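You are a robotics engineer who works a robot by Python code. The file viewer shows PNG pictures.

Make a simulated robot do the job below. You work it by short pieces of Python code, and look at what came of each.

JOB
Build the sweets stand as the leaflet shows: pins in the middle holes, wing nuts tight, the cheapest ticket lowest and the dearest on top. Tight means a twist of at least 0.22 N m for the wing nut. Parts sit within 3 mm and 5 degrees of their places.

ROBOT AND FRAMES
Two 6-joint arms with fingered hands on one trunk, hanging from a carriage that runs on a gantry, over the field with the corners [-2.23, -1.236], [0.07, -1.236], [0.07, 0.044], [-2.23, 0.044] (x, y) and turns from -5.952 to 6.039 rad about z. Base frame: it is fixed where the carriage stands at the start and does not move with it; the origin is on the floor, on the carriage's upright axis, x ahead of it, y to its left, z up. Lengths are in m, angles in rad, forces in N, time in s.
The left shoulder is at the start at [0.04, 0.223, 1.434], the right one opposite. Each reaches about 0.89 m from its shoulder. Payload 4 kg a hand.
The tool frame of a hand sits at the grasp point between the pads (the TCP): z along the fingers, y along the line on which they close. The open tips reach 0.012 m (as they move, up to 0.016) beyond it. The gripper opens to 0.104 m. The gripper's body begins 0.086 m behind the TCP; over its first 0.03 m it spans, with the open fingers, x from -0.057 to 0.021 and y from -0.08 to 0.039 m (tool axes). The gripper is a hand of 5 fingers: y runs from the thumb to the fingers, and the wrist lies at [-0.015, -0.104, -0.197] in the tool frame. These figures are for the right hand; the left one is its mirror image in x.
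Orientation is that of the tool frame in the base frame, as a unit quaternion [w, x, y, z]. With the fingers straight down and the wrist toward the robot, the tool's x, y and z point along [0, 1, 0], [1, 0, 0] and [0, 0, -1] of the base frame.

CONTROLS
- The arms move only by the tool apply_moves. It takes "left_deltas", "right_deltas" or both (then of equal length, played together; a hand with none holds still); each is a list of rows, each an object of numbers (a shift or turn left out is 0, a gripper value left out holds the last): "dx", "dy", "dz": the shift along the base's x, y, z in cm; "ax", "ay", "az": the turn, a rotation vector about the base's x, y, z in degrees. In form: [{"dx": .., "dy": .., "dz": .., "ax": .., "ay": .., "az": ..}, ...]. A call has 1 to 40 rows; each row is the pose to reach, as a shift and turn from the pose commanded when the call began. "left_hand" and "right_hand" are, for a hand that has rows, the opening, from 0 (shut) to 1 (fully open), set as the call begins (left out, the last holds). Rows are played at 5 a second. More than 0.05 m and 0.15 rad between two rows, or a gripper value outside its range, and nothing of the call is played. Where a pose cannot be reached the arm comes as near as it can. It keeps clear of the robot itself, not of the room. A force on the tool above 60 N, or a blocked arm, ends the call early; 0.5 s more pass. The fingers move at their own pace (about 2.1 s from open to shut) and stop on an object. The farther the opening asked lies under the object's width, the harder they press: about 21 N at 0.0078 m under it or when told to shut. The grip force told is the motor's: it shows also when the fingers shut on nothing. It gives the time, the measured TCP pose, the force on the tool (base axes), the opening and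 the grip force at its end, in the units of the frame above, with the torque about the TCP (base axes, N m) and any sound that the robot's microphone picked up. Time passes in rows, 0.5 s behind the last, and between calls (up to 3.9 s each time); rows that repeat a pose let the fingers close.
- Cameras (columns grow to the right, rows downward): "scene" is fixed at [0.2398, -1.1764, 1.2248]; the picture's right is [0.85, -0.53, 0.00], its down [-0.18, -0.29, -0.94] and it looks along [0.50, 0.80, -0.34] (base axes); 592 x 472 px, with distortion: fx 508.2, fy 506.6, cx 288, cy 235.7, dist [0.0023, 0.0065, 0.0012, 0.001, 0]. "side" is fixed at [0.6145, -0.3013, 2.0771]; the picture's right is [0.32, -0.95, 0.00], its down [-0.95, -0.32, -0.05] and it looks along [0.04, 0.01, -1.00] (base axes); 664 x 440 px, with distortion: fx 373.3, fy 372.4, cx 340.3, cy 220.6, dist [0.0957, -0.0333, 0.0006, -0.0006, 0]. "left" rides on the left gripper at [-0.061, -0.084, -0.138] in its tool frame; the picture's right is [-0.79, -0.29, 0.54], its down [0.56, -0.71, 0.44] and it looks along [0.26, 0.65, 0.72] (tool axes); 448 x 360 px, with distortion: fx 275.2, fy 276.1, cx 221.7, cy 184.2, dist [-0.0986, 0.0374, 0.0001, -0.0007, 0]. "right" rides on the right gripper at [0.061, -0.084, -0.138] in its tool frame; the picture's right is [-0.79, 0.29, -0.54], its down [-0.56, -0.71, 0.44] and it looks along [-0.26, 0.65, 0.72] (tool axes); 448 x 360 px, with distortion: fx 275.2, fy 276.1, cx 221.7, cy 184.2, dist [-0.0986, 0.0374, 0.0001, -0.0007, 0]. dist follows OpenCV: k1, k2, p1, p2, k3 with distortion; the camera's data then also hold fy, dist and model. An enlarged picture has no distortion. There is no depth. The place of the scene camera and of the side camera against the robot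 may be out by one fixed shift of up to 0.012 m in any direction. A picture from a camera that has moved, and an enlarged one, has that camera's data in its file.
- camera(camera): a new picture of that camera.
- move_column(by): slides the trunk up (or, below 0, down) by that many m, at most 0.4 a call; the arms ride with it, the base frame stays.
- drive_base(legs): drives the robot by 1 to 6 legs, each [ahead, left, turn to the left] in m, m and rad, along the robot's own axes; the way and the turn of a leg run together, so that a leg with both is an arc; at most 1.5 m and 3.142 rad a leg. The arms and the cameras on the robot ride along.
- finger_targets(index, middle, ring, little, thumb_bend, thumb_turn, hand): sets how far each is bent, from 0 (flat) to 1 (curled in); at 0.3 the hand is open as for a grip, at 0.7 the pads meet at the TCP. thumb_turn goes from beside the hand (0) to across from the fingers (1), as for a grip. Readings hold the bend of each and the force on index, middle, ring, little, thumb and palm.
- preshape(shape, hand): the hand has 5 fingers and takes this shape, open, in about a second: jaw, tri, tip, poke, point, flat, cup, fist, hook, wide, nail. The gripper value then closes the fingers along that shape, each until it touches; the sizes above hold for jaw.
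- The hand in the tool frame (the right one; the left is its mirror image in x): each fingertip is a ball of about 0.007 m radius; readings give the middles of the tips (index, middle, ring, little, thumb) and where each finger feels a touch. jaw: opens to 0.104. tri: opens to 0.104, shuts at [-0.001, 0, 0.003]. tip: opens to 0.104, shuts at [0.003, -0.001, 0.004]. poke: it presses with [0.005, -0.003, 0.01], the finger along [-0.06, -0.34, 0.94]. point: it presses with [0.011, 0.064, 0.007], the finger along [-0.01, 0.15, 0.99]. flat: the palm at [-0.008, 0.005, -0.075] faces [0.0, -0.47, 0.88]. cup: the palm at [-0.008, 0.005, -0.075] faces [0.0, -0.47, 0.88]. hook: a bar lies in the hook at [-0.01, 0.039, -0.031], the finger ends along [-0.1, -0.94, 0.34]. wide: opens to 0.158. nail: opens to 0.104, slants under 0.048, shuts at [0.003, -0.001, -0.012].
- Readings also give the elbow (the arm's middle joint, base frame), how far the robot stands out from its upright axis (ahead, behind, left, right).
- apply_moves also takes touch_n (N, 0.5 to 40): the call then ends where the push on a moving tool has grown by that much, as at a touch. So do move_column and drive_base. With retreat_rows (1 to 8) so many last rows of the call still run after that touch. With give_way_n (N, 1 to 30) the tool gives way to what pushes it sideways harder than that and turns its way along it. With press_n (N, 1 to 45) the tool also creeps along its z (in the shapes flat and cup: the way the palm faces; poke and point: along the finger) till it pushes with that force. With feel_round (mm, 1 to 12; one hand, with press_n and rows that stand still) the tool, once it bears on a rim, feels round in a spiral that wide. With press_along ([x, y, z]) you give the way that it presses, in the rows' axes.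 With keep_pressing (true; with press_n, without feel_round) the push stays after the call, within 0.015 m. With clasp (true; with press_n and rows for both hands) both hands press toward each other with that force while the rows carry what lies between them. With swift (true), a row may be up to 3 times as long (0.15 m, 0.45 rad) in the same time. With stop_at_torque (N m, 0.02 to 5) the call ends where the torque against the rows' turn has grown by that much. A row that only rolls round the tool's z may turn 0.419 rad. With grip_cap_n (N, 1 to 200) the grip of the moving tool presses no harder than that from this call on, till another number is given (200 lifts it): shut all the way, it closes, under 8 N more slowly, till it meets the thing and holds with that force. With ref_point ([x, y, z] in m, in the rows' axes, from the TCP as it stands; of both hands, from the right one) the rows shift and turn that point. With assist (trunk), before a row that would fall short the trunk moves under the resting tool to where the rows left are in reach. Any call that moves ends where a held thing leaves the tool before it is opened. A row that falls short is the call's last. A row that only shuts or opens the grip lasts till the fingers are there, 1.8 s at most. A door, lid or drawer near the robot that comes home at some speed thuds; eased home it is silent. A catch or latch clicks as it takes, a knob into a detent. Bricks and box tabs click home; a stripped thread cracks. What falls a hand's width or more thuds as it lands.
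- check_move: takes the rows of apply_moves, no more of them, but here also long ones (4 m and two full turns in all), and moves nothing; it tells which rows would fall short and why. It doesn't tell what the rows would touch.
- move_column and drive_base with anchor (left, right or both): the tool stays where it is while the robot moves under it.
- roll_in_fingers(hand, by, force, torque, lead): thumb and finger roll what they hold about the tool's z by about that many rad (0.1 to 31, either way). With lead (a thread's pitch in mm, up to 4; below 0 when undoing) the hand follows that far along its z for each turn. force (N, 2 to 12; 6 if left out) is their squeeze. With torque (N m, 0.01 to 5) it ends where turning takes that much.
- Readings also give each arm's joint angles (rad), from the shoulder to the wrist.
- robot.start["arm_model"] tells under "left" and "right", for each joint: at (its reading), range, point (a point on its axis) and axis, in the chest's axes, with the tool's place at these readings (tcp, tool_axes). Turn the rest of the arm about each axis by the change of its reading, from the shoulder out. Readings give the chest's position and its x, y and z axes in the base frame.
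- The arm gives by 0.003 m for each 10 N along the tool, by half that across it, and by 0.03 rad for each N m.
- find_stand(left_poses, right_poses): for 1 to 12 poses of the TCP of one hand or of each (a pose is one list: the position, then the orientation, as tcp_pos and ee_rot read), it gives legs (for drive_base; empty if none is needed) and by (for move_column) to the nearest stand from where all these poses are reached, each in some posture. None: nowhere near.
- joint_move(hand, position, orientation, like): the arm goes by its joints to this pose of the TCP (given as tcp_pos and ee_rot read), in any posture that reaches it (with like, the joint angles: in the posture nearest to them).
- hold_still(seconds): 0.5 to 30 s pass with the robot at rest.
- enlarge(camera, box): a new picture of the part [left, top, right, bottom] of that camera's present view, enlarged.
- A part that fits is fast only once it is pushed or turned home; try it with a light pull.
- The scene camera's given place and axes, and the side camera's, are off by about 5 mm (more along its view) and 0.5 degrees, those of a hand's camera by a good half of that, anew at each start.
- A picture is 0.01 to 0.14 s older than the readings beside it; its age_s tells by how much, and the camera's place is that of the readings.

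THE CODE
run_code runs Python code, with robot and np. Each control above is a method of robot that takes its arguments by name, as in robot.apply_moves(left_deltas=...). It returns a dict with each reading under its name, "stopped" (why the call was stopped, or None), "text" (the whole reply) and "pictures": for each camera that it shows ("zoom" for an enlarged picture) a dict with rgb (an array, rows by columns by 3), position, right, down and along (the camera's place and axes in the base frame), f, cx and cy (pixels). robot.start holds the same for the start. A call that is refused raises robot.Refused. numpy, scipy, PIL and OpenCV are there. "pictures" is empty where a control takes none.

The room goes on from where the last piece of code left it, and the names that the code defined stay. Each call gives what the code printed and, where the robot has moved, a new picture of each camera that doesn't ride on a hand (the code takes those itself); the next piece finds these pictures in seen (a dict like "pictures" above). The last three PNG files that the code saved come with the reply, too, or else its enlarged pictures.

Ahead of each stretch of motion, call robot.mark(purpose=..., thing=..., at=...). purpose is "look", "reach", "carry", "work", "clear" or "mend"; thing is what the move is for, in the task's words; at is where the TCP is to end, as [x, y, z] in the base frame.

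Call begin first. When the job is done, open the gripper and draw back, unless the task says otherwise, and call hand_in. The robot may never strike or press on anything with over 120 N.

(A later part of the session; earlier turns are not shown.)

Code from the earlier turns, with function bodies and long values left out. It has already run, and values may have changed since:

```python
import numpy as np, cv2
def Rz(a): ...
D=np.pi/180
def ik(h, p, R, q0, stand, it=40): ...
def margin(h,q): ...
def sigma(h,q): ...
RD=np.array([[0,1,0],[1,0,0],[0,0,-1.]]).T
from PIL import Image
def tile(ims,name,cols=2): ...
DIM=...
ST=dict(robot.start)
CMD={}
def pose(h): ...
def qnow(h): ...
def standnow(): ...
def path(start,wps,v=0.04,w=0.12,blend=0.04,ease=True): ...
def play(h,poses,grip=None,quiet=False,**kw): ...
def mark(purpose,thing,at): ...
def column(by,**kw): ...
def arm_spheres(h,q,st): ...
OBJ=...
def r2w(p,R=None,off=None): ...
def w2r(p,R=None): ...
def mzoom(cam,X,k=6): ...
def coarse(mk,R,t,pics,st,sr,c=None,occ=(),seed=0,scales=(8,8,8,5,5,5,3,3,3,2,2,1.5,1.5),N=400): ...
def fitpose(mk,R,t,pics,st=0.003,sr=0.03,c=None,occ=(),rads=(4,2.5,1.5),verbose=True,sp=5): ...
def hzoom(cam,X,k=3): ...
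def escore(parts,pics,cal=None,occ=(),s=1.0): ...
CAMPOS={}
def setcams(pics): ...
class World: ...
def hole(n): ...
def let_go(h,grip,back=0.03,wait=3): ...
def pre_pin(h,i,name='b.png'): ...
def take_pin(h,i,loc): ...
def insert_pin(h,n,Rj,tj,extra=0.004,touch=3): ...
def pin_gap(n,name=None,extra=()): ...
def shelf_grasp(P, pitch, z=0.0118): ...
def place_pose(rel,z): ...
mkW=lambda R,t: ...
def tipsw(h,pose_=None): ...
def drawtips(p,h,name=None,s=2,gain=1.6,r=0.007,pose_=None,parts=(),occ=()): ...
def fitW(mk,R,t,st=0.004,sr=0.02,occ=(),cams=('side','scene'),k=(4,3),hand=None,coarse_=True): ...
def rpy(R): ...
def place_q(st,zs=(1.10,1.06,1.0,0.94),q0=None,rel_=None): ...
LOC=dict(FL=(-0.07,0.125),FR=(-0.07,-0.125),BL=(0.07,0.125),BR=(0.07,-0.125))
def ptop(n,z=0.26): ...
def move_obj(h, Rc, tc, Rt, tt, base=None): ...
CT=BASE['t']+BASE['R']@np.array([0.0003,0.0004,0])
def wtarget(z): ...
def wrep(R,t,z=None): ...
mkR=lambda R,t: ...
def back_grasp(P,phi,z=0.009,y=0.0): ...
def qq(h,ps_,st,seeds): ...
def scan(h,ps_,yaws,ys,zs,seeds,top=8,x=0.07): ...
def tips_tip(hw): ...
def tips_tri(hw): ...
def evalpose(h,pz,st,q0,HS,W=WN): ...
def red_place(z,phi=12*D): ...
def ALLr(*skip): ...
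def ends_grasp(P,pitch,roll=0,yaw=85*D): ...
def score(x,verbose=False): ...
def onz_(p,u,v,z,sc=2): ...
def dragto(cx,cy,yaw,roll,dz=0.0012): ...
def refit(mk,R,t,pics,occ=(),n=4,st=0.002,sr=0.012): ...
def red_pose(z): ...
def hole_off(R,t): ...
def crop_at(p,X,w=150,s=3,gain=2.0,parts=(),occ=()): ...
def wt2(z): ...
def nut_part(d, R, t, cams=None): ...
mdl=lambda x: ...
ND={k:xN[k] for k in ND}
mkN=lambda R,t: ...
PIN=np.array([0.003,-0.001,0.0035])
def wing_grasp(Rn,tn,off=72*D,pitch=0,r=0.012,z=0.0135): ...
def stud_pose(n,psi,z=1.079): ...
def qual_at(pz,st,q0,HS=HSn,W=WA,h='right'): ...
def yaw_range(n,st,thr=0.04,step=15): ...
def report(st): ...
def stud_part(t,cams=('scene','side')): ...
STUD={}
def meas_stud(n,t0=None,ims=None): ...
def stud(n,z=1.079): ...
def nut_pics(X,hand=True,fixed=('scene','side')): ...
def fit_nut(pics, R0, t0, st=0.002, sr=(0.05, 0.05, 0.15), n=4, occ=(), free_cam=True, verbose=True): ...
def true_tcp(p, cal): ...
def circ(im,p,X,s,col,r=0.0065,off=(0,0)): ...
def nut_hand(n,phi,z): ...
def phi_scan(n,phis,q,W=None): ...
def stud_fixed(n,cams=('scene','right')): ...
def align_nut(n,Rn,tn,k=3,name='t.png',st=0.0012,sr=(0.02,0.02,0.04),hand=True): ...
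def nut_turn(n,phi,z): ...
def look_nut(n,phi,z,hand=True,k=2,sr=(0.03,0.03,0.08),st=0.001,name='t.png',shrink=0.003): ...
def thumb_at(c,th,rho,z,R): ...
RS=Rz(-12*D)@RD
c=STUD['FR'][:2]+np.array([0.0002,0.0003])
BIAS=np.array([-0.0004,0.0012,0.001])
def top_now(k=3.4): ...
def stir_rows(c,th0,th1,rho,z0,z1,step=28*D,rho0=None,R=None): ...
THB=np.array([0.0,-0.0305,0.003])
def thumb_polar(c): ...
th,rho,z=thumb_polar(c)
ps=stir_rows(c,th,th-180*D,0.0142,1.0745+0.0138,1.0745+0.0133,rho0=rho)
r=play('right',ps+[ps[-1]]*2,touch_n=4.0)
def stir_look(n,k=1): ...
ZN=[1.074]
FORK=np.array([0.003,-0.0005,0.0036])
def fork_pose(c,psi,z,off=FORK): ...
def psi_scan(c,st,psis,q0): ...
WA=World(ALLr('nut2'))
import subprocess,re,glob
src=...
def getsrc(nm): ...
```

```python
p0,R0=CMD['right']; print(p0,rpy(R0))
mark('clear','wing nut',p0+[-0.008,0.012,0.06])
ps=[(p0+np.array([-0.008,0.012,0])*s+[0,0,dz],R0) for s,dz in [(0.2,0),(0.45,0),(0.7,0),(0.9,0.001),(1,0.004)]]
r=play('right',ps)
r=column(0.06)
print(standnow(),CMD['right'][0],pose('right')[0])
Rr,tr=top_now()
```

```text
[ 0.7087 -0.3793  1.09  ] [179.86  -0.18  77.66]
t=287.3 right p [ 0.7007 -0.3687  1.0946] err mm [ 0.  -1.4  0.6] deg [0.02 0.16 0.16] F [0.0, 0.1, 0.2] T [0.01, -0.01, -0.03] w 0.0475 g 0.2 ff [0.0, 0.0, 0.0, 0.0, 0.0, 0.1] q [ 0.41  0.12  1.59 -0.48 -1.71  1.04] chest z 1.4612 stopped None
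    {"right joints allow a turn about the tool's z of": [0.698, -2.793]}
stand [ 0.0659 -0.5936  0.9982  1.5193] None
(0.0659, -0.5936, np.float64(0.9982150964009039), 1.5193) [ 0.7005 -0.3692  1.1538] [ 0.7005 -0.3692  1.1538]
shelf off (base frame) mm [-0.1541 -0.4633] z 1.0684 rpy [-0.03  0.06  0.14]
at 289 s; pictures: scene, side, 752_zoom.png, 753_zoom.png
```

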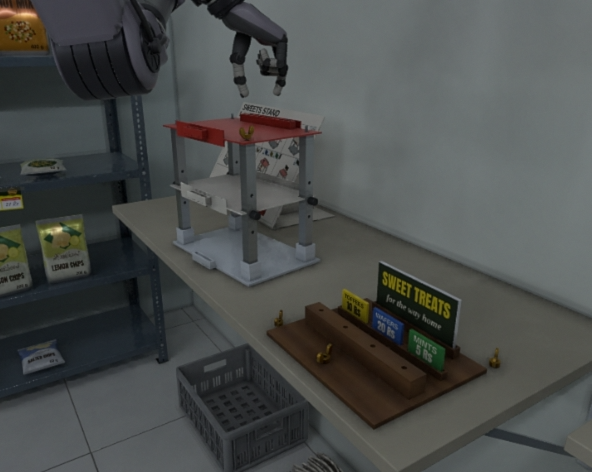

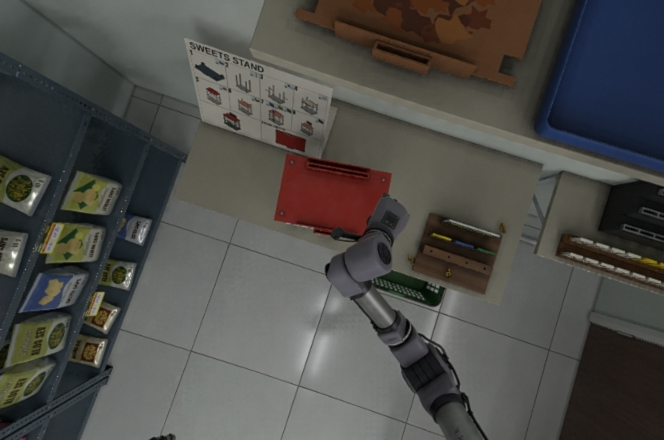

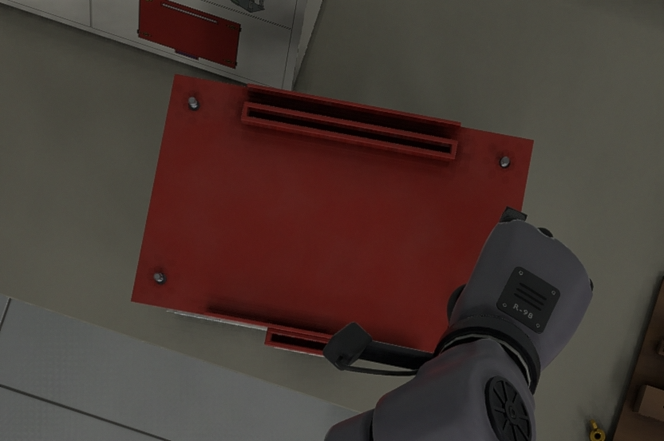

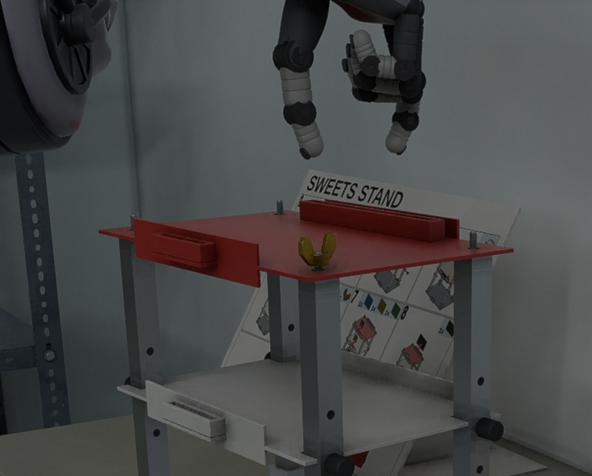

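```python
def nut_now(n,phi0,z0=None,cams=('scene','side'),name='t.png',angs=(-25,0,25),top=True):
    if top: Rr,tr=top_now()
    else: Rr,tr=OBJ['red'].R,OBJ['red'].t
    c0=tr+Rr@np.array([*LOC[n],0]); z0=ZN[0] if z0 is None else z0
    pics=[mzoom(c,c0+[0,0,0.012],6) for c in cams]
    for s in pics: s['sph'][:,3]-=0.002
    CAMPOS.clear(); setcams(pics); best=None; occ=[mkR(Rr,tr)]
    for a in angs:
        R1,t1=coarse(mkN,Rz(phi0+a*D),np.array([c0[0],c0[1],z0]),pics,np.array([0.001,0.001,0.0012]),np.array([0.01,0.01,0.15]),scales=(5,5,3,3,2,1.5),N=250,occ=occ)
        R1,t1=fitpose(mkN,R1,t1,pics,st=0.001,sr=np.array([0.01,0.01,0.05]),verbose=False,sp=3,occ=occ); sc=escore([mkN(R1,t1)],pics)
        if best is None or sc>best[0]: best=(sc,R1,t1)
    _,Rn,tn=best; ZN[0]=tn[2]
    print('nut',round(best[0]),((tn-STUD[n])*1000).round(2),rpy(Rn),'z %.4f gap to plate %.2f'%(tn[2],(tn[2]-c0[2]-DIM['rt'])*1000))
    tile([crop_at(s,tn+[0,0,0.006],w=330,s=4,gain=2.2,parts=[mkN(Rn,tn)],occ=occ) for s in pics],name,cols=3); return Rn,tn
Rn,tn=nut_now('FR',24*D,top=False)
st=standnow(); q=qnow('right')
for psi in list(range(-10,-70,-5)):
    p,R=fork_pose(STUD['FR'],psi*D,1.088); q,e=ik('right',p,R,q,st,40); print(psi,q.round(2),round(e,4),round(margin('right',q),2),round(sigma('right',q),3))
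q=qnow('right')
for psi in list(range(-10,130,20))+list(range(130,170,5)):
    p,R=fork_pose(STUD['FR'],psi*D,1.088); q,e=ik('right',p,R,q,st,40); print(psi,q.round(2),round(e,4),round(margin('right',q),2),round(sigma('right',q),3))
```

```text
nut 115 [ 0.75 -0.15 -8.36] [ 0.26 -0.16 23.55] z 1.0738 gap to plate 3.42
-10 [ 0.25  0.06  1.61 -0.53 -1.58  1.08] 0.0001 0.43 0.127
-15 [ 0.28  0.05  1.57 -0.56 -1.62  1.16] 0.0 0.39 0.13
-20 [ 0.3   0.04  1.54 -0.59 -1.65  1.23] 0.0 0.35 0.131
-25 [ 0.32  0.03  1.5  -0.62 -1.69  1.31] 0.0 0.31 0.132
-30 [ 0.35  0.02  1.46 -0.63 -1.73  1.38] 0.0 0.27 0.133
-35 [ 0.38  0.02  1.42 -0.64 -1.77  1.46] 0.0 0.23 0.132
-40 [ 0.4   0.02  1.38 -0.65 -1.81  1.54] 0.0 0.19 0.13
-45 [ 0.43  0.02  1.34 -0.64 -1.86  1.62] 0.0 0.15 0.127
-50 [ 0.46  0.02  1.3  -0.64 -1.9   1.7 ] 0.0 0.11 0.123
-55 [ 0.48  0.02  1.26 -0.62 -1.93  1.78] 0.0 0.07 0.12
-60 [ 0.51  0.02  1.21 -0.6  -1.97  1.86] 0.0 0.03 0.116
-65 [ 0.54  0.03  1.17 -0.58 -2.01  1.95] 0.0005 0.0 0.111
-10 [ 0.25  0.06  1.61 -0.53 -1.58  1.08] 0.0001 0.43 0.127
10 [ 0.18  0.13  1.73 -0.34 -1.45  0.79] 0.0 0.53 0.12
30 [ 0.12  0.24  1.81 -0.07 -1.36  0.51] 0.0 0.64 0.113
50 [ 0.09  0.37  1.84  0.25 -1.28  0.23] 0.0 0.67 0.107
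70 [ 0.1   0.49  1.82  0.58 -1.24 -0.1 ] 0.0 0.69 0.103
90 [ 0.16  0.57  1.74  0.88 -1.29 -0.47] 0.0 0.72 0.103
110 [ 0.27  0.58  1.6   1.08 -1.45 -0.86] 0.0 0.56 0.1
130 [ 0.41  0.54  1.43  1.15 -1.67 -1.22] 0.0 0.34 0.091
135 [ 0.45  0.53  1.38  1.14 -1.73 -1.31] 0.0 0.28 0.088
140 [ 0.48  0.51  1.33  1.13 -1.78 -1.4 ] 0.0 0.22 0.085
145 [ 0.52  0.49  1.29  1.11 -1.84 -1.49] 0.0 0.17 0.081
150 [ 0.56  0.47  1.24  1.08 -1.89 -1.58] 0.0 0.11 0.077
155 [ 0.59  0.45  1.19  1.05 -1.94 -1.67] 0.0 0.06 0.073
160 [ 0.63  0.43  1.14  1.01 -1.99 -1.76] 0.0 0.02 0.069
165 [ 0.66  0.41  1.09  0.96 -2.01 -1.85] 0.0088 0.0 0.066
at 289 s; pictures: t.png
```

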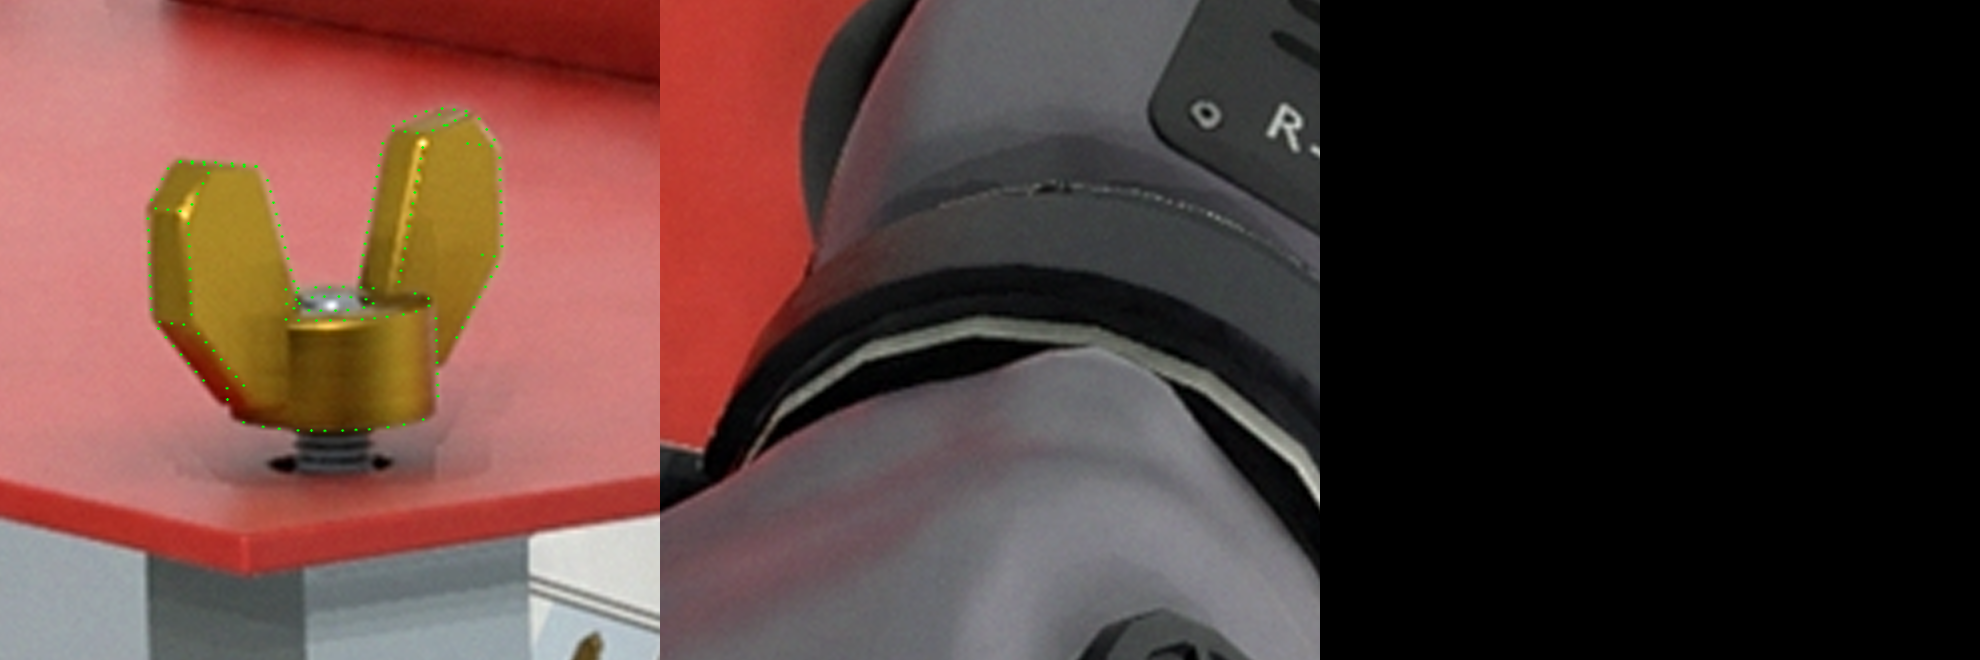

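```python
cF=(STUD['FR'][:2]+tn[:2])/2; print(cF)
zb=tn[2]+0.0135
pA=fork_pose(cF,62*D,zb+0.022); pB=fork_pose(cF,62*D,zb)
mark('reach','wing nut',pB[0])
ps=path(CMD['right'],[pA,pB],v=0.03,w=0.14,blend=0.012)
print(len(ps)); 
ps=[p for p in ps]
k=max(i for i,p in enumerate(ps) if p[0][2]>pA[0][2]-0.004)
r=play('right',ps,grip=0.165)
print(ST['right_fingertips'])
tw=tipsw('right'); 
for i in (0,4):
    d=tw[i]-tn; print(np.degrees(np.arctan2(d[1],d[0])).round(1),(np.linalg.norm(d[:2])*1000).round(1),(d[2]*1000).round(1))
hp=hzoom('right',tn+[0,0,0.01],3); Image.fromarray(np.clip(hp['rgb']*1.8,0,255).astype(np.uint8)).resize((896,720)).save('t.png')
```

```text
[ 0.6678 -0.3801]
12
t=291.3 right p [ 0.6668 -0.3779  1.0883] err mm [-1.2 -0.7 -1.6] deg [-0.03 -0.11 -0.26] F [-0.1, 0.4, -0.2] T [0.0, 0.0, -0.01] w 0.0171 g 0.1 ff [0.0, 0.0, 0.1, 0.0, 0.1, 0.0] q [ 0.08  0.45  1.83  0.44 -1.24  0.04] chest z 1.5193 stopped None
    {"right joints allow a turn about the tool's z of": [2.269, -1.745]}
[[0.0069, 0.0145, 0.0043], [-0.0101, -0.0044, -0.0473], [-0.0265, -0.0072, -0.0552], [-0.0417, -0.0106, -0.061], [-0.0009, -0.0158, 0.0034]]
79.1 13.5 10.2
-106.0 17.8 11.1
at 291 s; pictures: scene, side, t.png
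```

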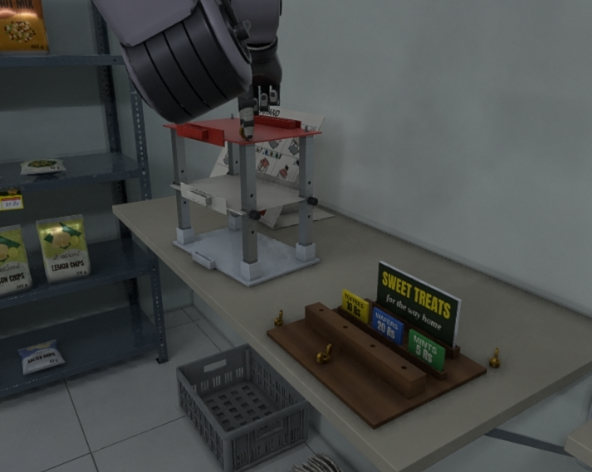

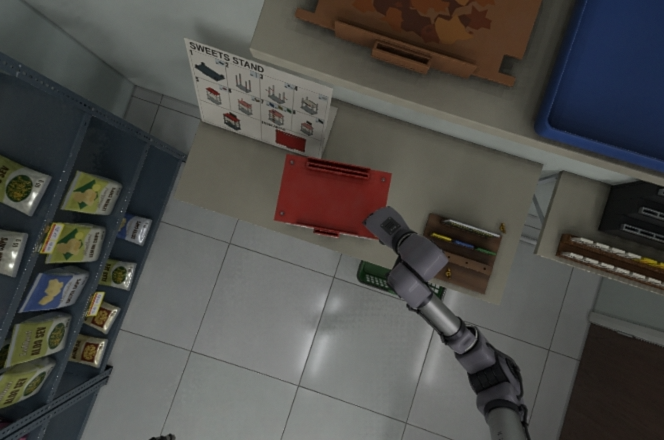

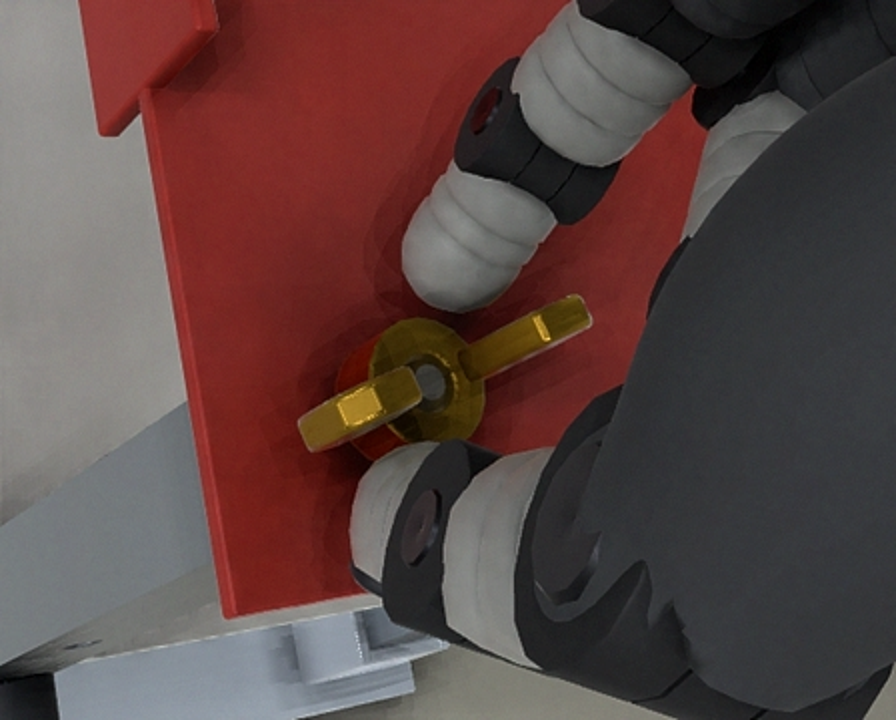

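```python
def stroke_rows(c,a0,a1,z0,z1,step=20*D):
    n=1
    while True:
        k=np.arange(n); wt=np.minimum(1,np.minimum(k+1,n-k)/1.8)
        if wt.sum()*step>=abs(a1-a0)-1e-9: break
        n+=1
    return [fork_pose(c,a0+(a1-a0)*s,z0+(z1-z0)*s) for s in np.cumsum(wt)/wt.sum()]
ps=stroke_rows(cF,62*D,-45*D,zb,zb-0.0003)
mark('work','wing nut',ps[-1][0])
r=play('right',ps,stop_at_torque=0.25)
Rn,tn=nut_now('FR',-66*D,cams=('scene',))
tw=tipsw('right'); 
for i in (0,4):
    d=tw[i]-tn; print(np.degrees(np.arctan2(d[1],d[0])).round(1),(np.linalg.norm(d[:2])*1000).round(1),(d[2]*1000).round(1))
```

```text
t=293.2 right p [ 0.663  -0.3788  1.0885] err mm [-0.3 -0.1 -1.1] deg [-0.34 -0.39  0.04] F [-0.7, 0.1, 0.4] T [0.07, 0.02, 0.06] w 0.0187 g 0.0 ff [1.0, 0.1, 0.0, 0.0, 1.6, 0.0] q [ 0.43  0.01  1.33 -0.65 -1.85  1.62] chest z 1.5193 stopped None
    {'right_touch': [[0.0004, 0.0132, 0.0036], None, None, None, [0.0059, -0.0149, 0.003]], "right joints allow a turn about the tool's z of": [0.349, -3.491]}
shelf off (base frame) mm [0.3318 1.2504] z 1.0685 rpy [-0.01  0.05  0.25]
nut 88 [ 0.98  1.68 -8.37] [ -0.09  -0.25 -61.91] z 1.0738 gap to plate 3.31
-40.2 16.9 10.5
156.2 15.2 11.6
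at 293 s; pictures: scene, side, t.png
```

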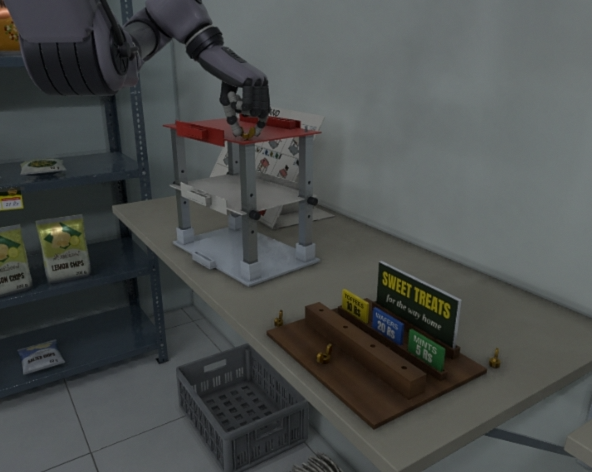

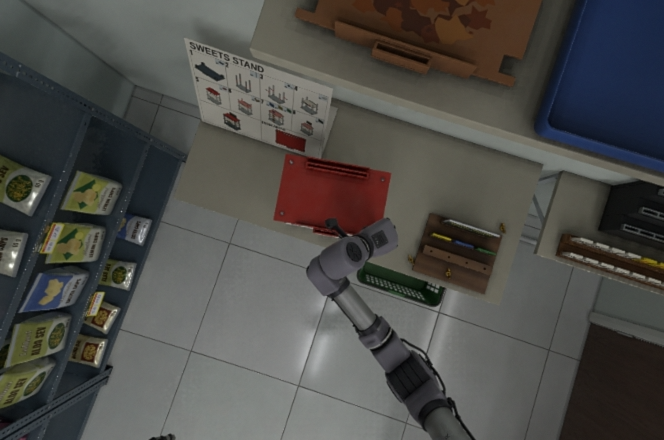

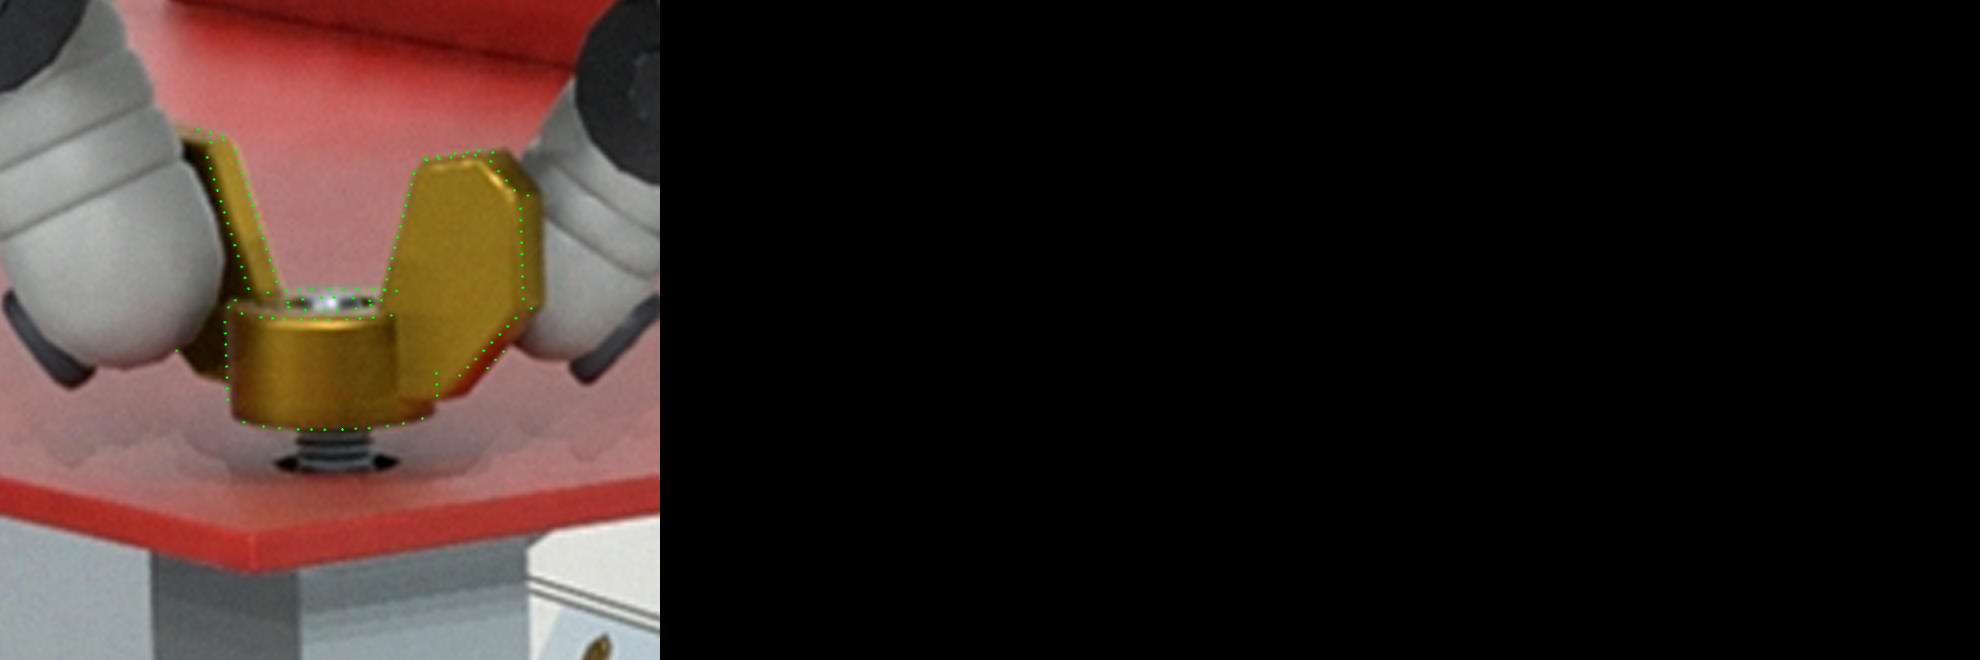

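```python
def return_rows(c,a0,a1,z0,z1,lift=0.019,step=22*D):
    n=1
    while True:
        k=np.arange(n); wt=np.minimum(1,np.minimum(k+1,n-k)/1.8)
        if wt.sum()*step>=abs(a1-a0)-1e-9: break
        n+=1
    out=[]
    for s in np.cumsum(wt)/wt.sum():
        da=abs(a1-a0)*s; u=min(1,da/(85*D)); out.append(fork_pose(c,a0+(a1-a0)*s,z0+lift*u*u*(3-2*u)))
    out+=[fork_pose(c,a1,z1+lift*0.55),fork_pose(c,a1,z1+lift*0.12)]
    return out
def half_turn(c,z,a_lo=-45*D,a_hi=148*D,a_now=None,tq=0.2,dz=0.0005,grip=None):
    a_now=a_lo if a_now is None else a_now
    ps=return_rows(c,a_now,a_hi,z,z); r=play('right',ps,grip=grip,quiet=True)
    ff=ST['right_finger forces']; print('in: ff',ff[0],ff[4],'F',ST['right_force'],r['stopped'])
    if r['stopped'] or max(ff[0],ff[4])>2.5: return r,False
    ps=stroke_rows(c,a_hi,a_lo,z,z-dz,step=22*D); r=play('right',ps,stop_at_torque=tq,quiet=True)
    ff=ST['right_finger forces']; print('end: ff',ff[0],ff[4],'F',ST['right_force'],'T',ST['right_wrist_torque'],'yaw %.1f'%hyaw(),r['stopped'])
    return r,not r['stopped']
def hyaw(h='right'):
    R=r2w(*pose(h))[1]; return np.degrees(np.arctan2(R[1,1],R[0,1]))
print(hyaw())
zb=1.0738+0.0140
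mark('work','wing nut',fork_pose(cF,-45*D,zb)[0])
r,ok=half_turn(cF,zb)
Rn,tn=nut_now('FR',-62*D,cams=('scene',))
```

```text
-44.96322067857638
Traceback (most recent call last):
  File "code178", line 25, in <module>
    r,ok=half_turn(cF,zb)
         ~~~~~~~~~^^^^^^^
  File "code178", line 14, in half_turn
    ps=return_rows(c,a_now,a_hi,z,z); r=play('right',ps,grip=grip,quiet=True)
                                        ~~~~^^^^^^^^^^^^^^^^^^^^^^^^^^^^^^^^^
Refused: row 2 steps farther than a row can; nothing moved
at 293 s; pictures: scene, side
```

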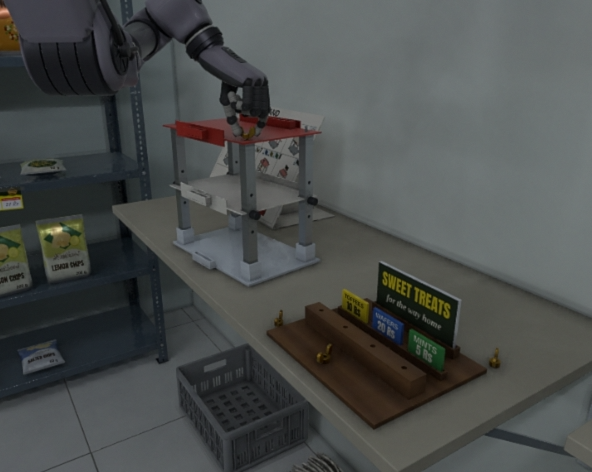

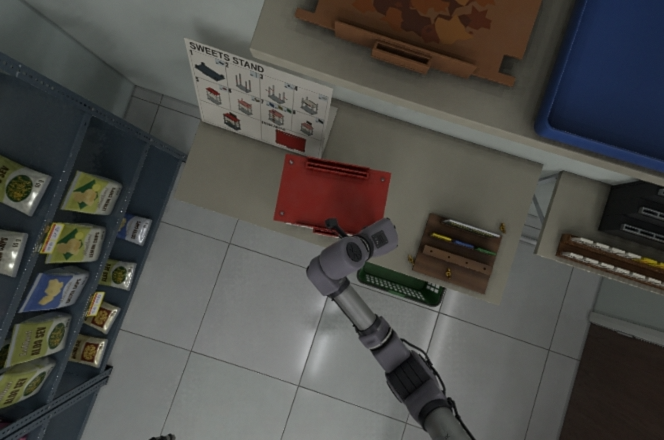

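```python
def return_rows(c,a0,a1,z0,z1,lift=0.019,step=23*D):
    out=[fork_pose(c,a0+7*D,z0+lift*0.3),fork_pose(c,a0+15*D,z0+lift)]
    b0=a0+15*D; b1=a1-3*D; n=int(np.ceil((b1-b0)/step))
    out+=[fork_pose(c,b0+(b1-b0)*k/n,z0+lift) for k in range(1,n+1)]
    out+=[fork_pose(c,a1,z1+lift*0.75),fork_pose(c,a1,z1+lift*0.25),fork_pose(c,a1,z1)]
    return out
r,ok=half_turn(cF,zb)
Rn,tn=nut_now('FR',-62*D,cams=('scene',))
```

```text
in: ff 0.0 0.1 F [-0.9, -0.6, 0.8] None
end: ff 2.0 2.1 F [-1.2, 0.0, 0.4] T [0.03, 0.02, 0.07] yaw -44.9 None
shelf off (base frame) mm [0.627  0.1713] z 1.0684 rpy [-0.01  0.05  0.26]
nut 82 [ 1.36  0.48 -9.02] [  0.08  -0.25 -67.36] z 1.0732 gap to plate 2.72
at 299 s; pictures: scene, side, t.png
```

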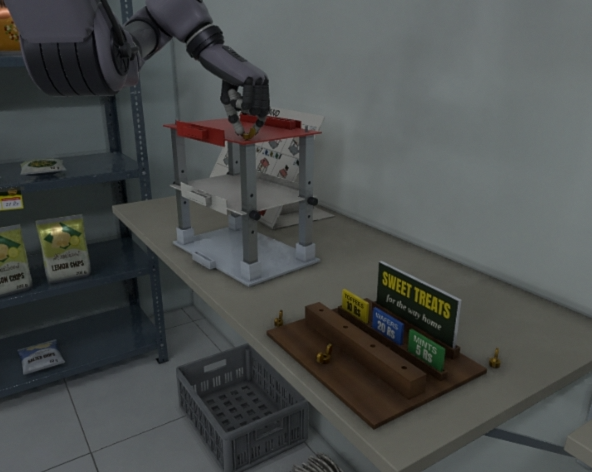

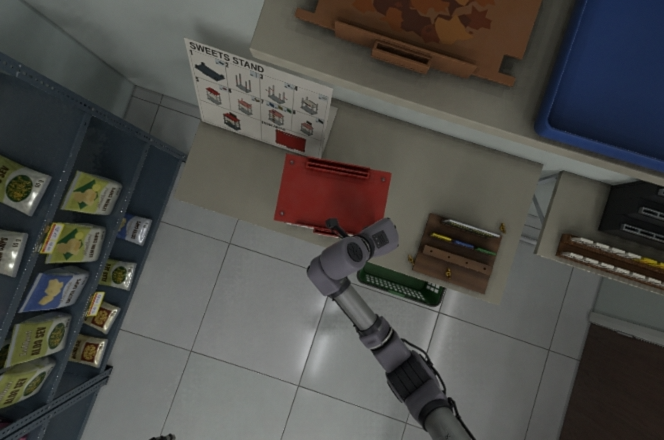

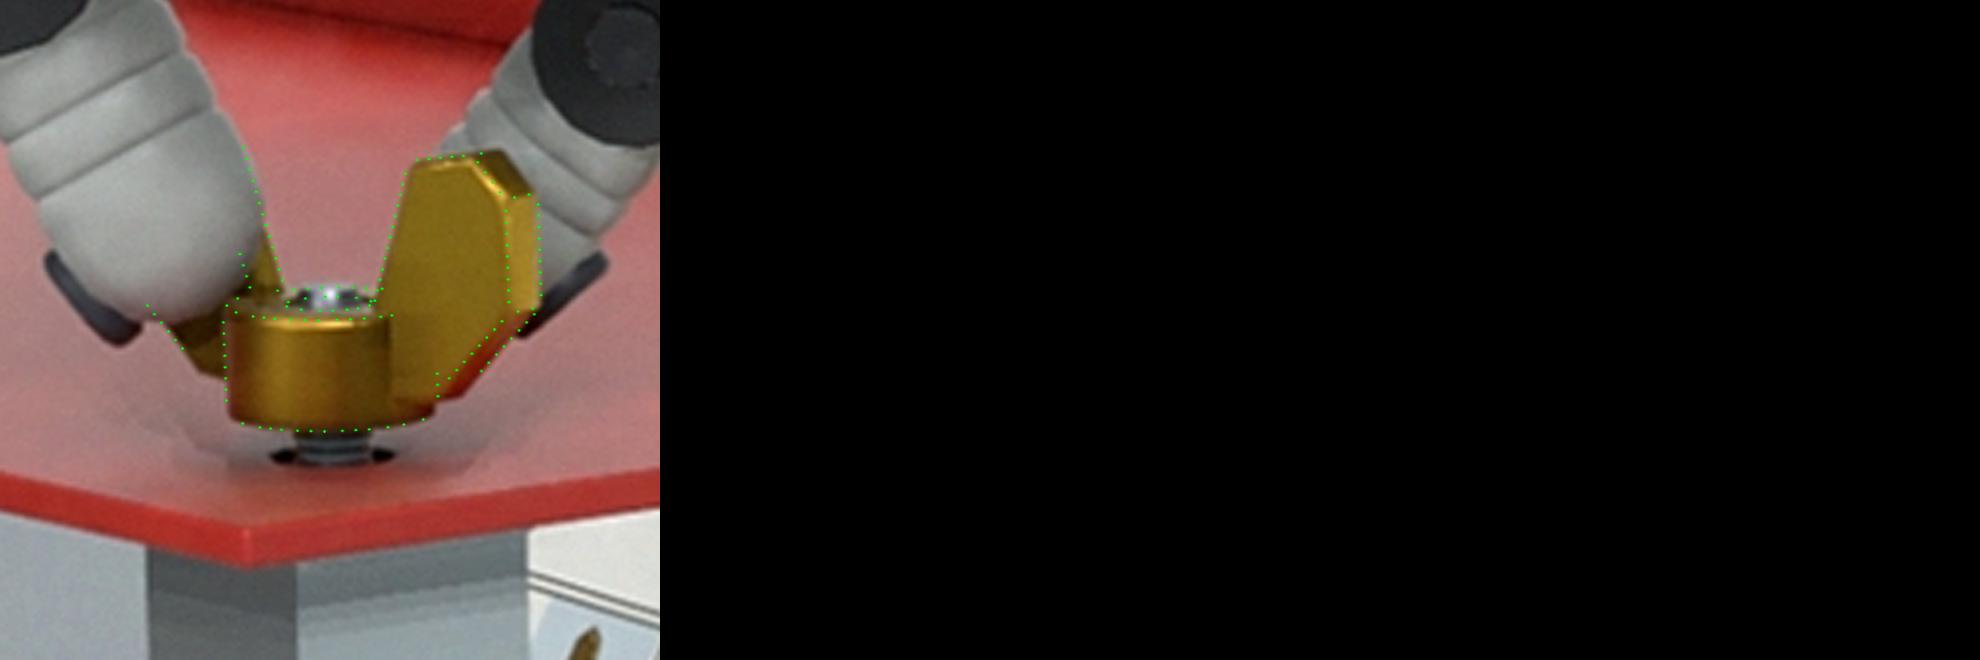

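```python
for k in range(4):
    zb=tn[2]+0.0132
    r,ok=half_turn(cF,zb)
    Rn,tn=nut_now('FR',-64*D,cams=('scene',),angs=(-10,10))
    print(ST['right_fingertips'][0],ST['right_fingertips'][4])
    if not ok: break
```

```text
in: ff 0.1 0.0 F [0.2, -0.5, -0.2] stopped in row 4 (right hand): the held thing left the tool; the commanded pose is now the measured one
shelf off (base frame) mm [0.1981 0.2749] z 1.0684 rpy [-0.02  0.04  0.12]
nut 121 [ 0.79  0.74 -9.16] [  0.21  -0.24 -69.01] z 1.0730 gap to plate 2.61
[0.0066, 0.0148, 0.0037] [0.0003, -0.0157, 0.0029]
at 300 s; pictures: scene, side, t.png
```

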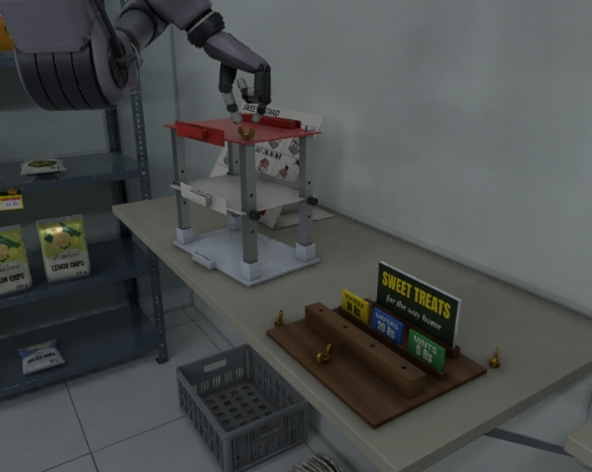

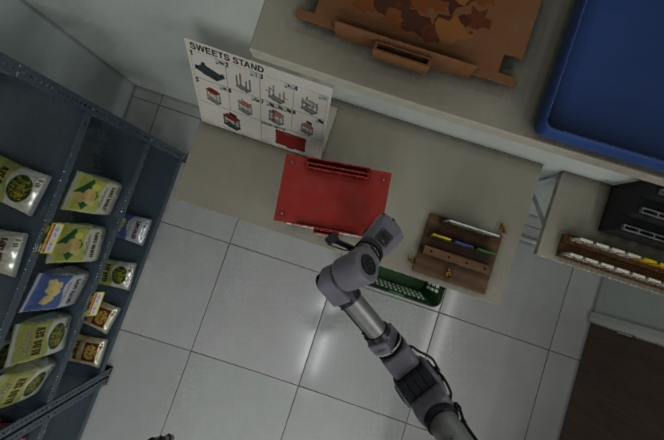

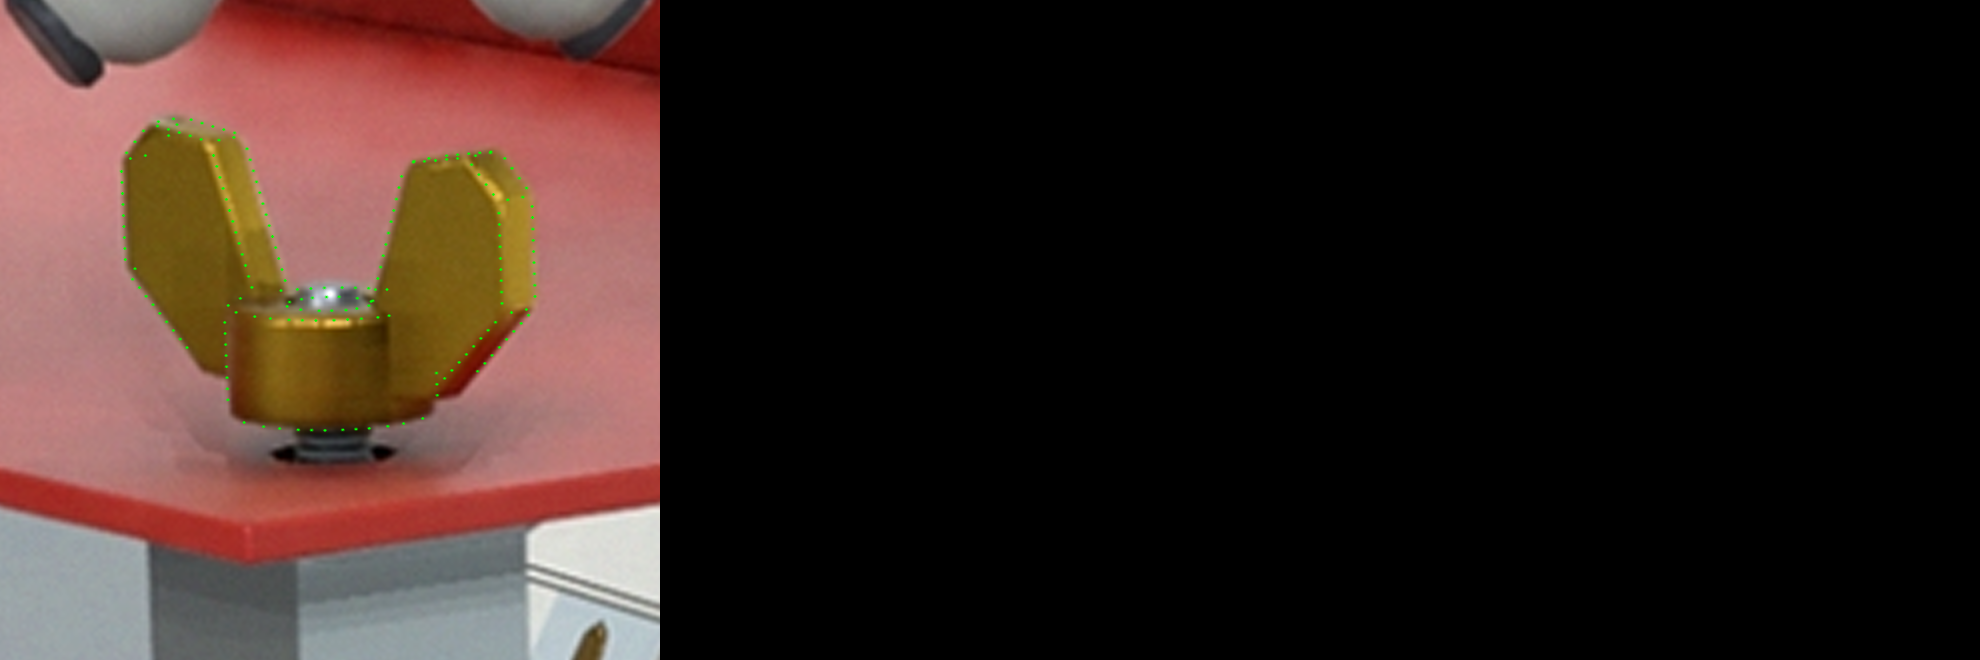

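```python
G_OPEN,G_FORK=0.205,0.16
def half_turn(c,z,a_lo=-45*D,a_hi=148*D,a_now=None,tq=0.2,dz=0.0005,lifted=False,a_end=None,step=22*D,lift=0.018):
    a_now=a_lo if a_now is None else a_now
    if lifted:
        b1=a_hi-3*D; n=int(np.ceil((b1-a_now-6*D)/(23*D)))
        ps=[fork_pose(c,a_now+6*D,z+lift)]+[fork_pose(c,a_now+6*D+(b1-a_now-6*D)*k/n,z+lift) for k in range(1,n+1)]+[fork_pose(c,a_hi,z+lift*s) for s in (0.75,0.25,0)]
    else: ps=return_rows(c,a_now,a_hi,z,z,lift=lift)
    r=play('right',ps,grip=G_OPEN,quiet=True)
    ff=ST['right_finger forces']; print('in: ff',ff[0],ff[4],'F',ST['right_force'],r['stopped'])
    if r['stopped'] or max(ff[0],ff[4])>2.5: return r,False
    ps=stroke_rows(c,a_hi,a_lo if a_end is None else a_end,z,z-dz,step=step); r=play('right',ps,grip=G_FORK,stop_at_torque=tq,quiet=True)
    ff=ST['right_finger forces']; print('end: ff',ff[0],ff[4],'F',ST['right_force'],'T',ST['right_wrist_torque'],'yaw %.1f'%hyaw(),r['stopped'])
    return r,not r['stopped']
def cyaw(h='right'):
    R=r2w(*CMD[h])[1]; return np.arctan2(R[1,1],R[0,1])
print(cyaw()/D)
zb=tn[2]+0.0132
r,ok=half_turn(cF,zb,a_now=cyaw(),lifted=True)
Rn,tn=nut_now('FR',-64*D,cams=('scene',),angs=(-10,10))
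for k in range(3):
    if not ok: break
    zb=tn[2]+0.0132
    r,ok=half_turn(cF,zb)
    Rn,tn=nut_now('FR',-64*D,cams=('scene',),angs=(-10,10))
    print(ST['right_fingertips'][0],ST['right_fingertips'][4])
```

```text
-24.635085074723815
in: ff 0.0 0.1 F [0.2, 0.6, -0.4] None
end: ff 1.7 0.9 F [1.0, 0.5, 0.5] T [0.03, -0.01, 0.02] yaw -45.0 None
shelf off (base frame) mm [0.0826 0.0551] z 1.0684 rpy [-0.02  0.05  0.13]
nut 97 [ 0.38  0.62 -9.62] [ -0.02  -0.11 -63.86] z 1.0726 gap to plate 2.13
in: ff 0.1 0.0 F [0.1, -0.6, -0.7] None
end: ff 1.6 1.1 F [-0.1, 0.8, 0.0] T [0.04, -0.02, 0.06] yaw -45.0 None
shelf off (base frame) mm [ 0.1207 -0.0807] z 1.0684 rpy [-0.02  0.06  0.16]
nut 92 [  0.58   0.54 -10.07] [ -0.12  -0.27 -63.7 ] z 1.0721 gap to plate 1.66
[0.0072, 0.0138, 0.0039] [-0.0009, -0.0148, 0.0032]
in: ff 0.0 0.2 F [0.4, -0.2, 0.2] None
end: ff 1.8 1.2 F [0.1, 0.6, 0.5] T [0.01, 0.0, 0.04] yaw -45.0 None
shelf off (base frame) mm [-0.4088 -0.0747] z 1.0684 rpy [-0.02  0.05 -0.08]
nut 82 [  0.32   0.46 -10.71] [ -0.51  -0.42 -64.13] z 1.0715 gap to plate 1.02
[0.0068, 0.0132, 0.0032] [-0.0011, -0.0151, 0.003]
in: ff 0.0 0.0 F [-1.2, -1.0, -0.8] None
end: ff 1.6 1.0 F [0.1, 0.3, 0.9] T [-0.03, 0.01, 0.07] yaw -45.1 None
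shelf off (base frame) mm [-0.5245 -0.1413] z 1.0684 rpy [-0.03  0.05 -0.11]
nut 82 [  0.06  -0.21 -11.69] [ -0.21  -0.52 -65.98] z 1.0705 gap to plate 0.02
[0.0069, 0.0134, 0.004] [-0.0009, -0.0154, 0.0025]
at 322 s; pictures: scene, side, t.png
```

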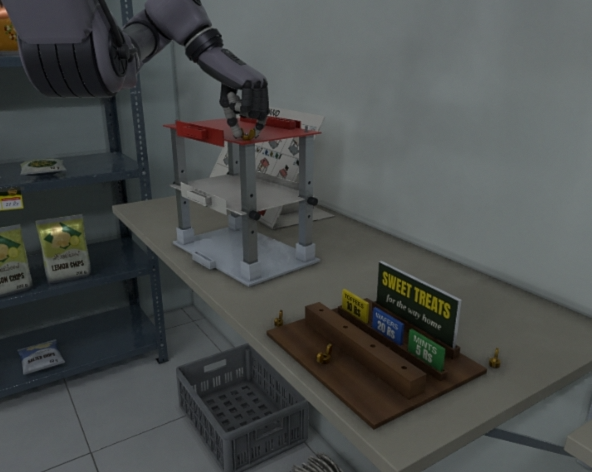

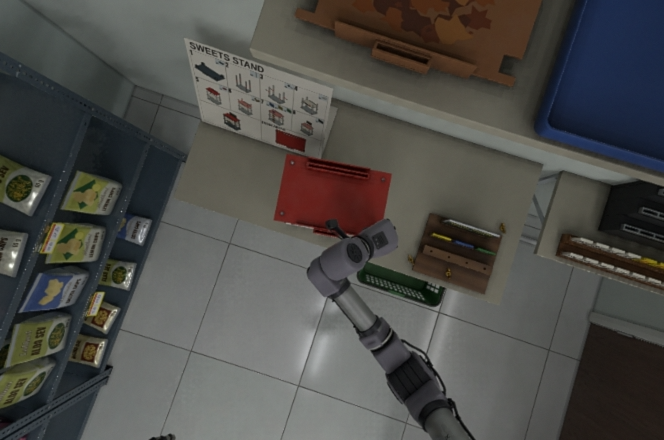

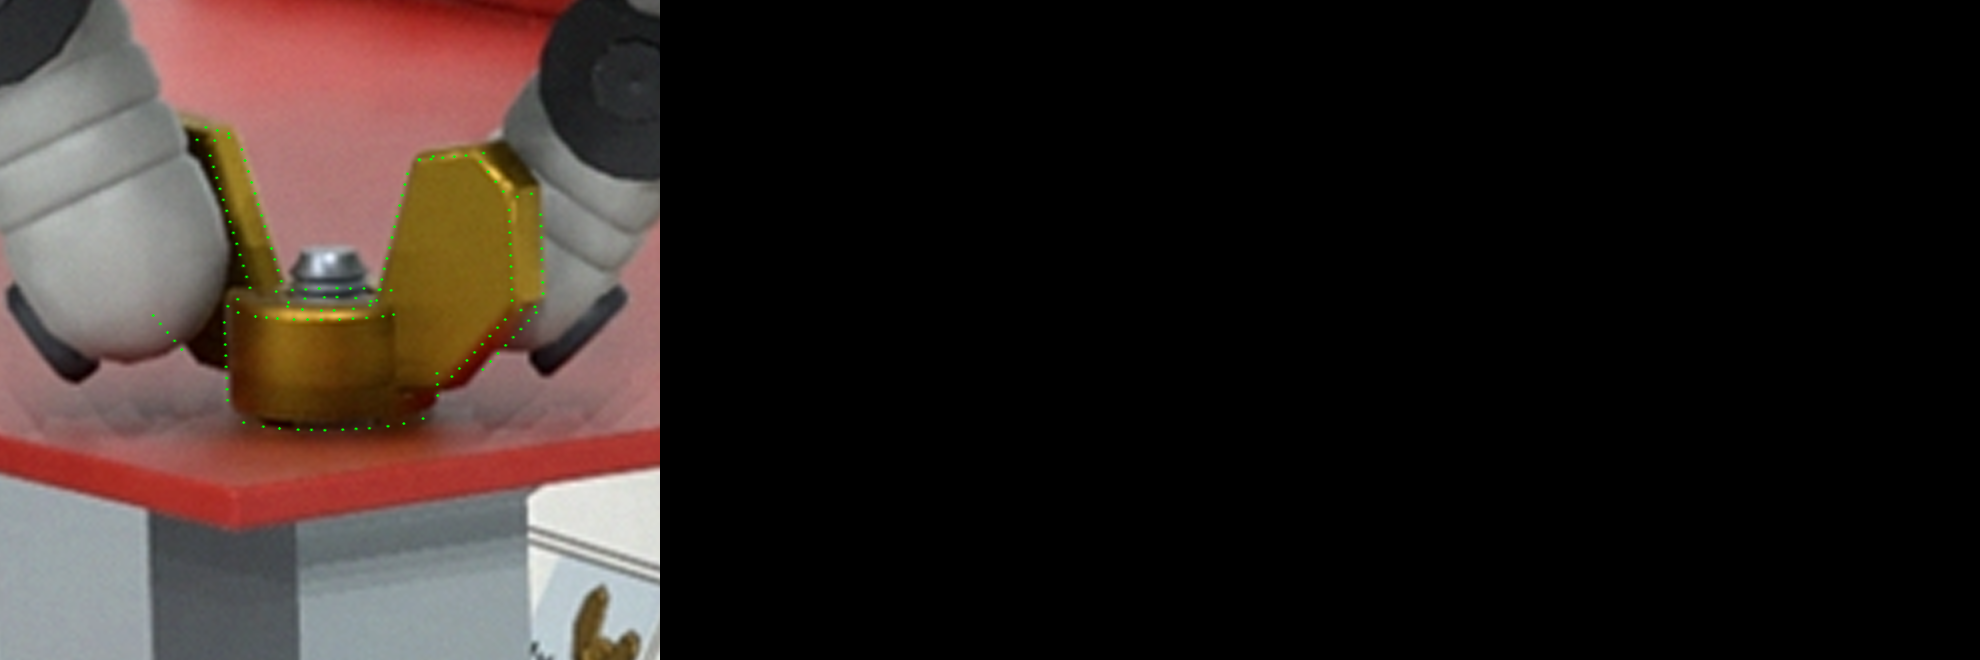

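```python
def fork_in(c,z,a_now,a_hi,lift=0.018):
    ps=return_rows(c,a_now,a_hi,z,z,lift=lift); r=play('right',ps,grip=G_OPEN,quiet=True)
    ff=ST['right_finger forces']; print('in: ff',ff[0],ff[4],'F',ST['right_force'],'T',ST['right_wrist_torque'],r['stopped']); return r
def fork_turn(c,z,a0,a1,step,tq,grip=None,dz=0.0005,hold=0,**kw):
    ps=stroke_rows(c,a0,a1,z,z-dz,step=step); ps+=[ps[-1]]*hold; r=play('right',ps,grip=grip,stop_at_torque=tq,quiet=True,**kw)
    ff=ST['right_finger forces']; print('end: ff',ff[0],ff[4],'F',ST['right_force'],'T',ST['right_wrist_torque'],'yaw %.1f cmd %.1f'%(hyaw(),cyaw()/D),'w',ST['right_width'],r['stopped']); print('  tips',ST['right_fingertips'][0],ST['right_fingertips'][4],ST['right_touch'] if 'right_touch' in r else None,[l for l in r['text'].split('\n') if 'ound' in l or 'orque' in l])
    return r
zb=1.0710+0.0140
r=fork_in(cF,zb,-45*D,148*D)
if not r['stopped']:
    r=fork_turn(cF,zb,148*D,-45*D,14*D,0.2,grip=0.15,grip_cap_n=25)
    Rn,tn=nut_now('FR',(hyaw()-20)*D,z0=1.0705,cams=('scene',),angs=(-10,10))
```

```text
in: ff 0.1 0.0 F [-0.3, -0.4, -0.1] T [0.03, -0.03, -0.02] None
end: ff 1.5 1.2 F [0.6, 1.0, 0.2] T [0.06, 0.0, 0.0] yaw -45.2 cmd -45.0 w 0.0164 None
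  tips [0.0062, 0.0132, 0.0037] [-0.0007, -0.0152, 0.0027] [[0.0009, 0.0107, 0.0046], None, None, None, [0.005, -0.0134, 0.0021]] ['left_wrist_torque: [-0.01, -0.03, 0.01]', 'right_wrist_torque: [0.06, 0.0, 0.0]']
shelf off (base frame) mm [-0.946  -0.5866] z 1.0685 rpy [-0.02  0.06 -0.25]
nut 86 [ -0.38  -0.65 -11.78] [  0.01  -0.73 -65.04] z 1.0704 gap to plate -0.10
at 328 s; pictures: scene, side, t.png
```

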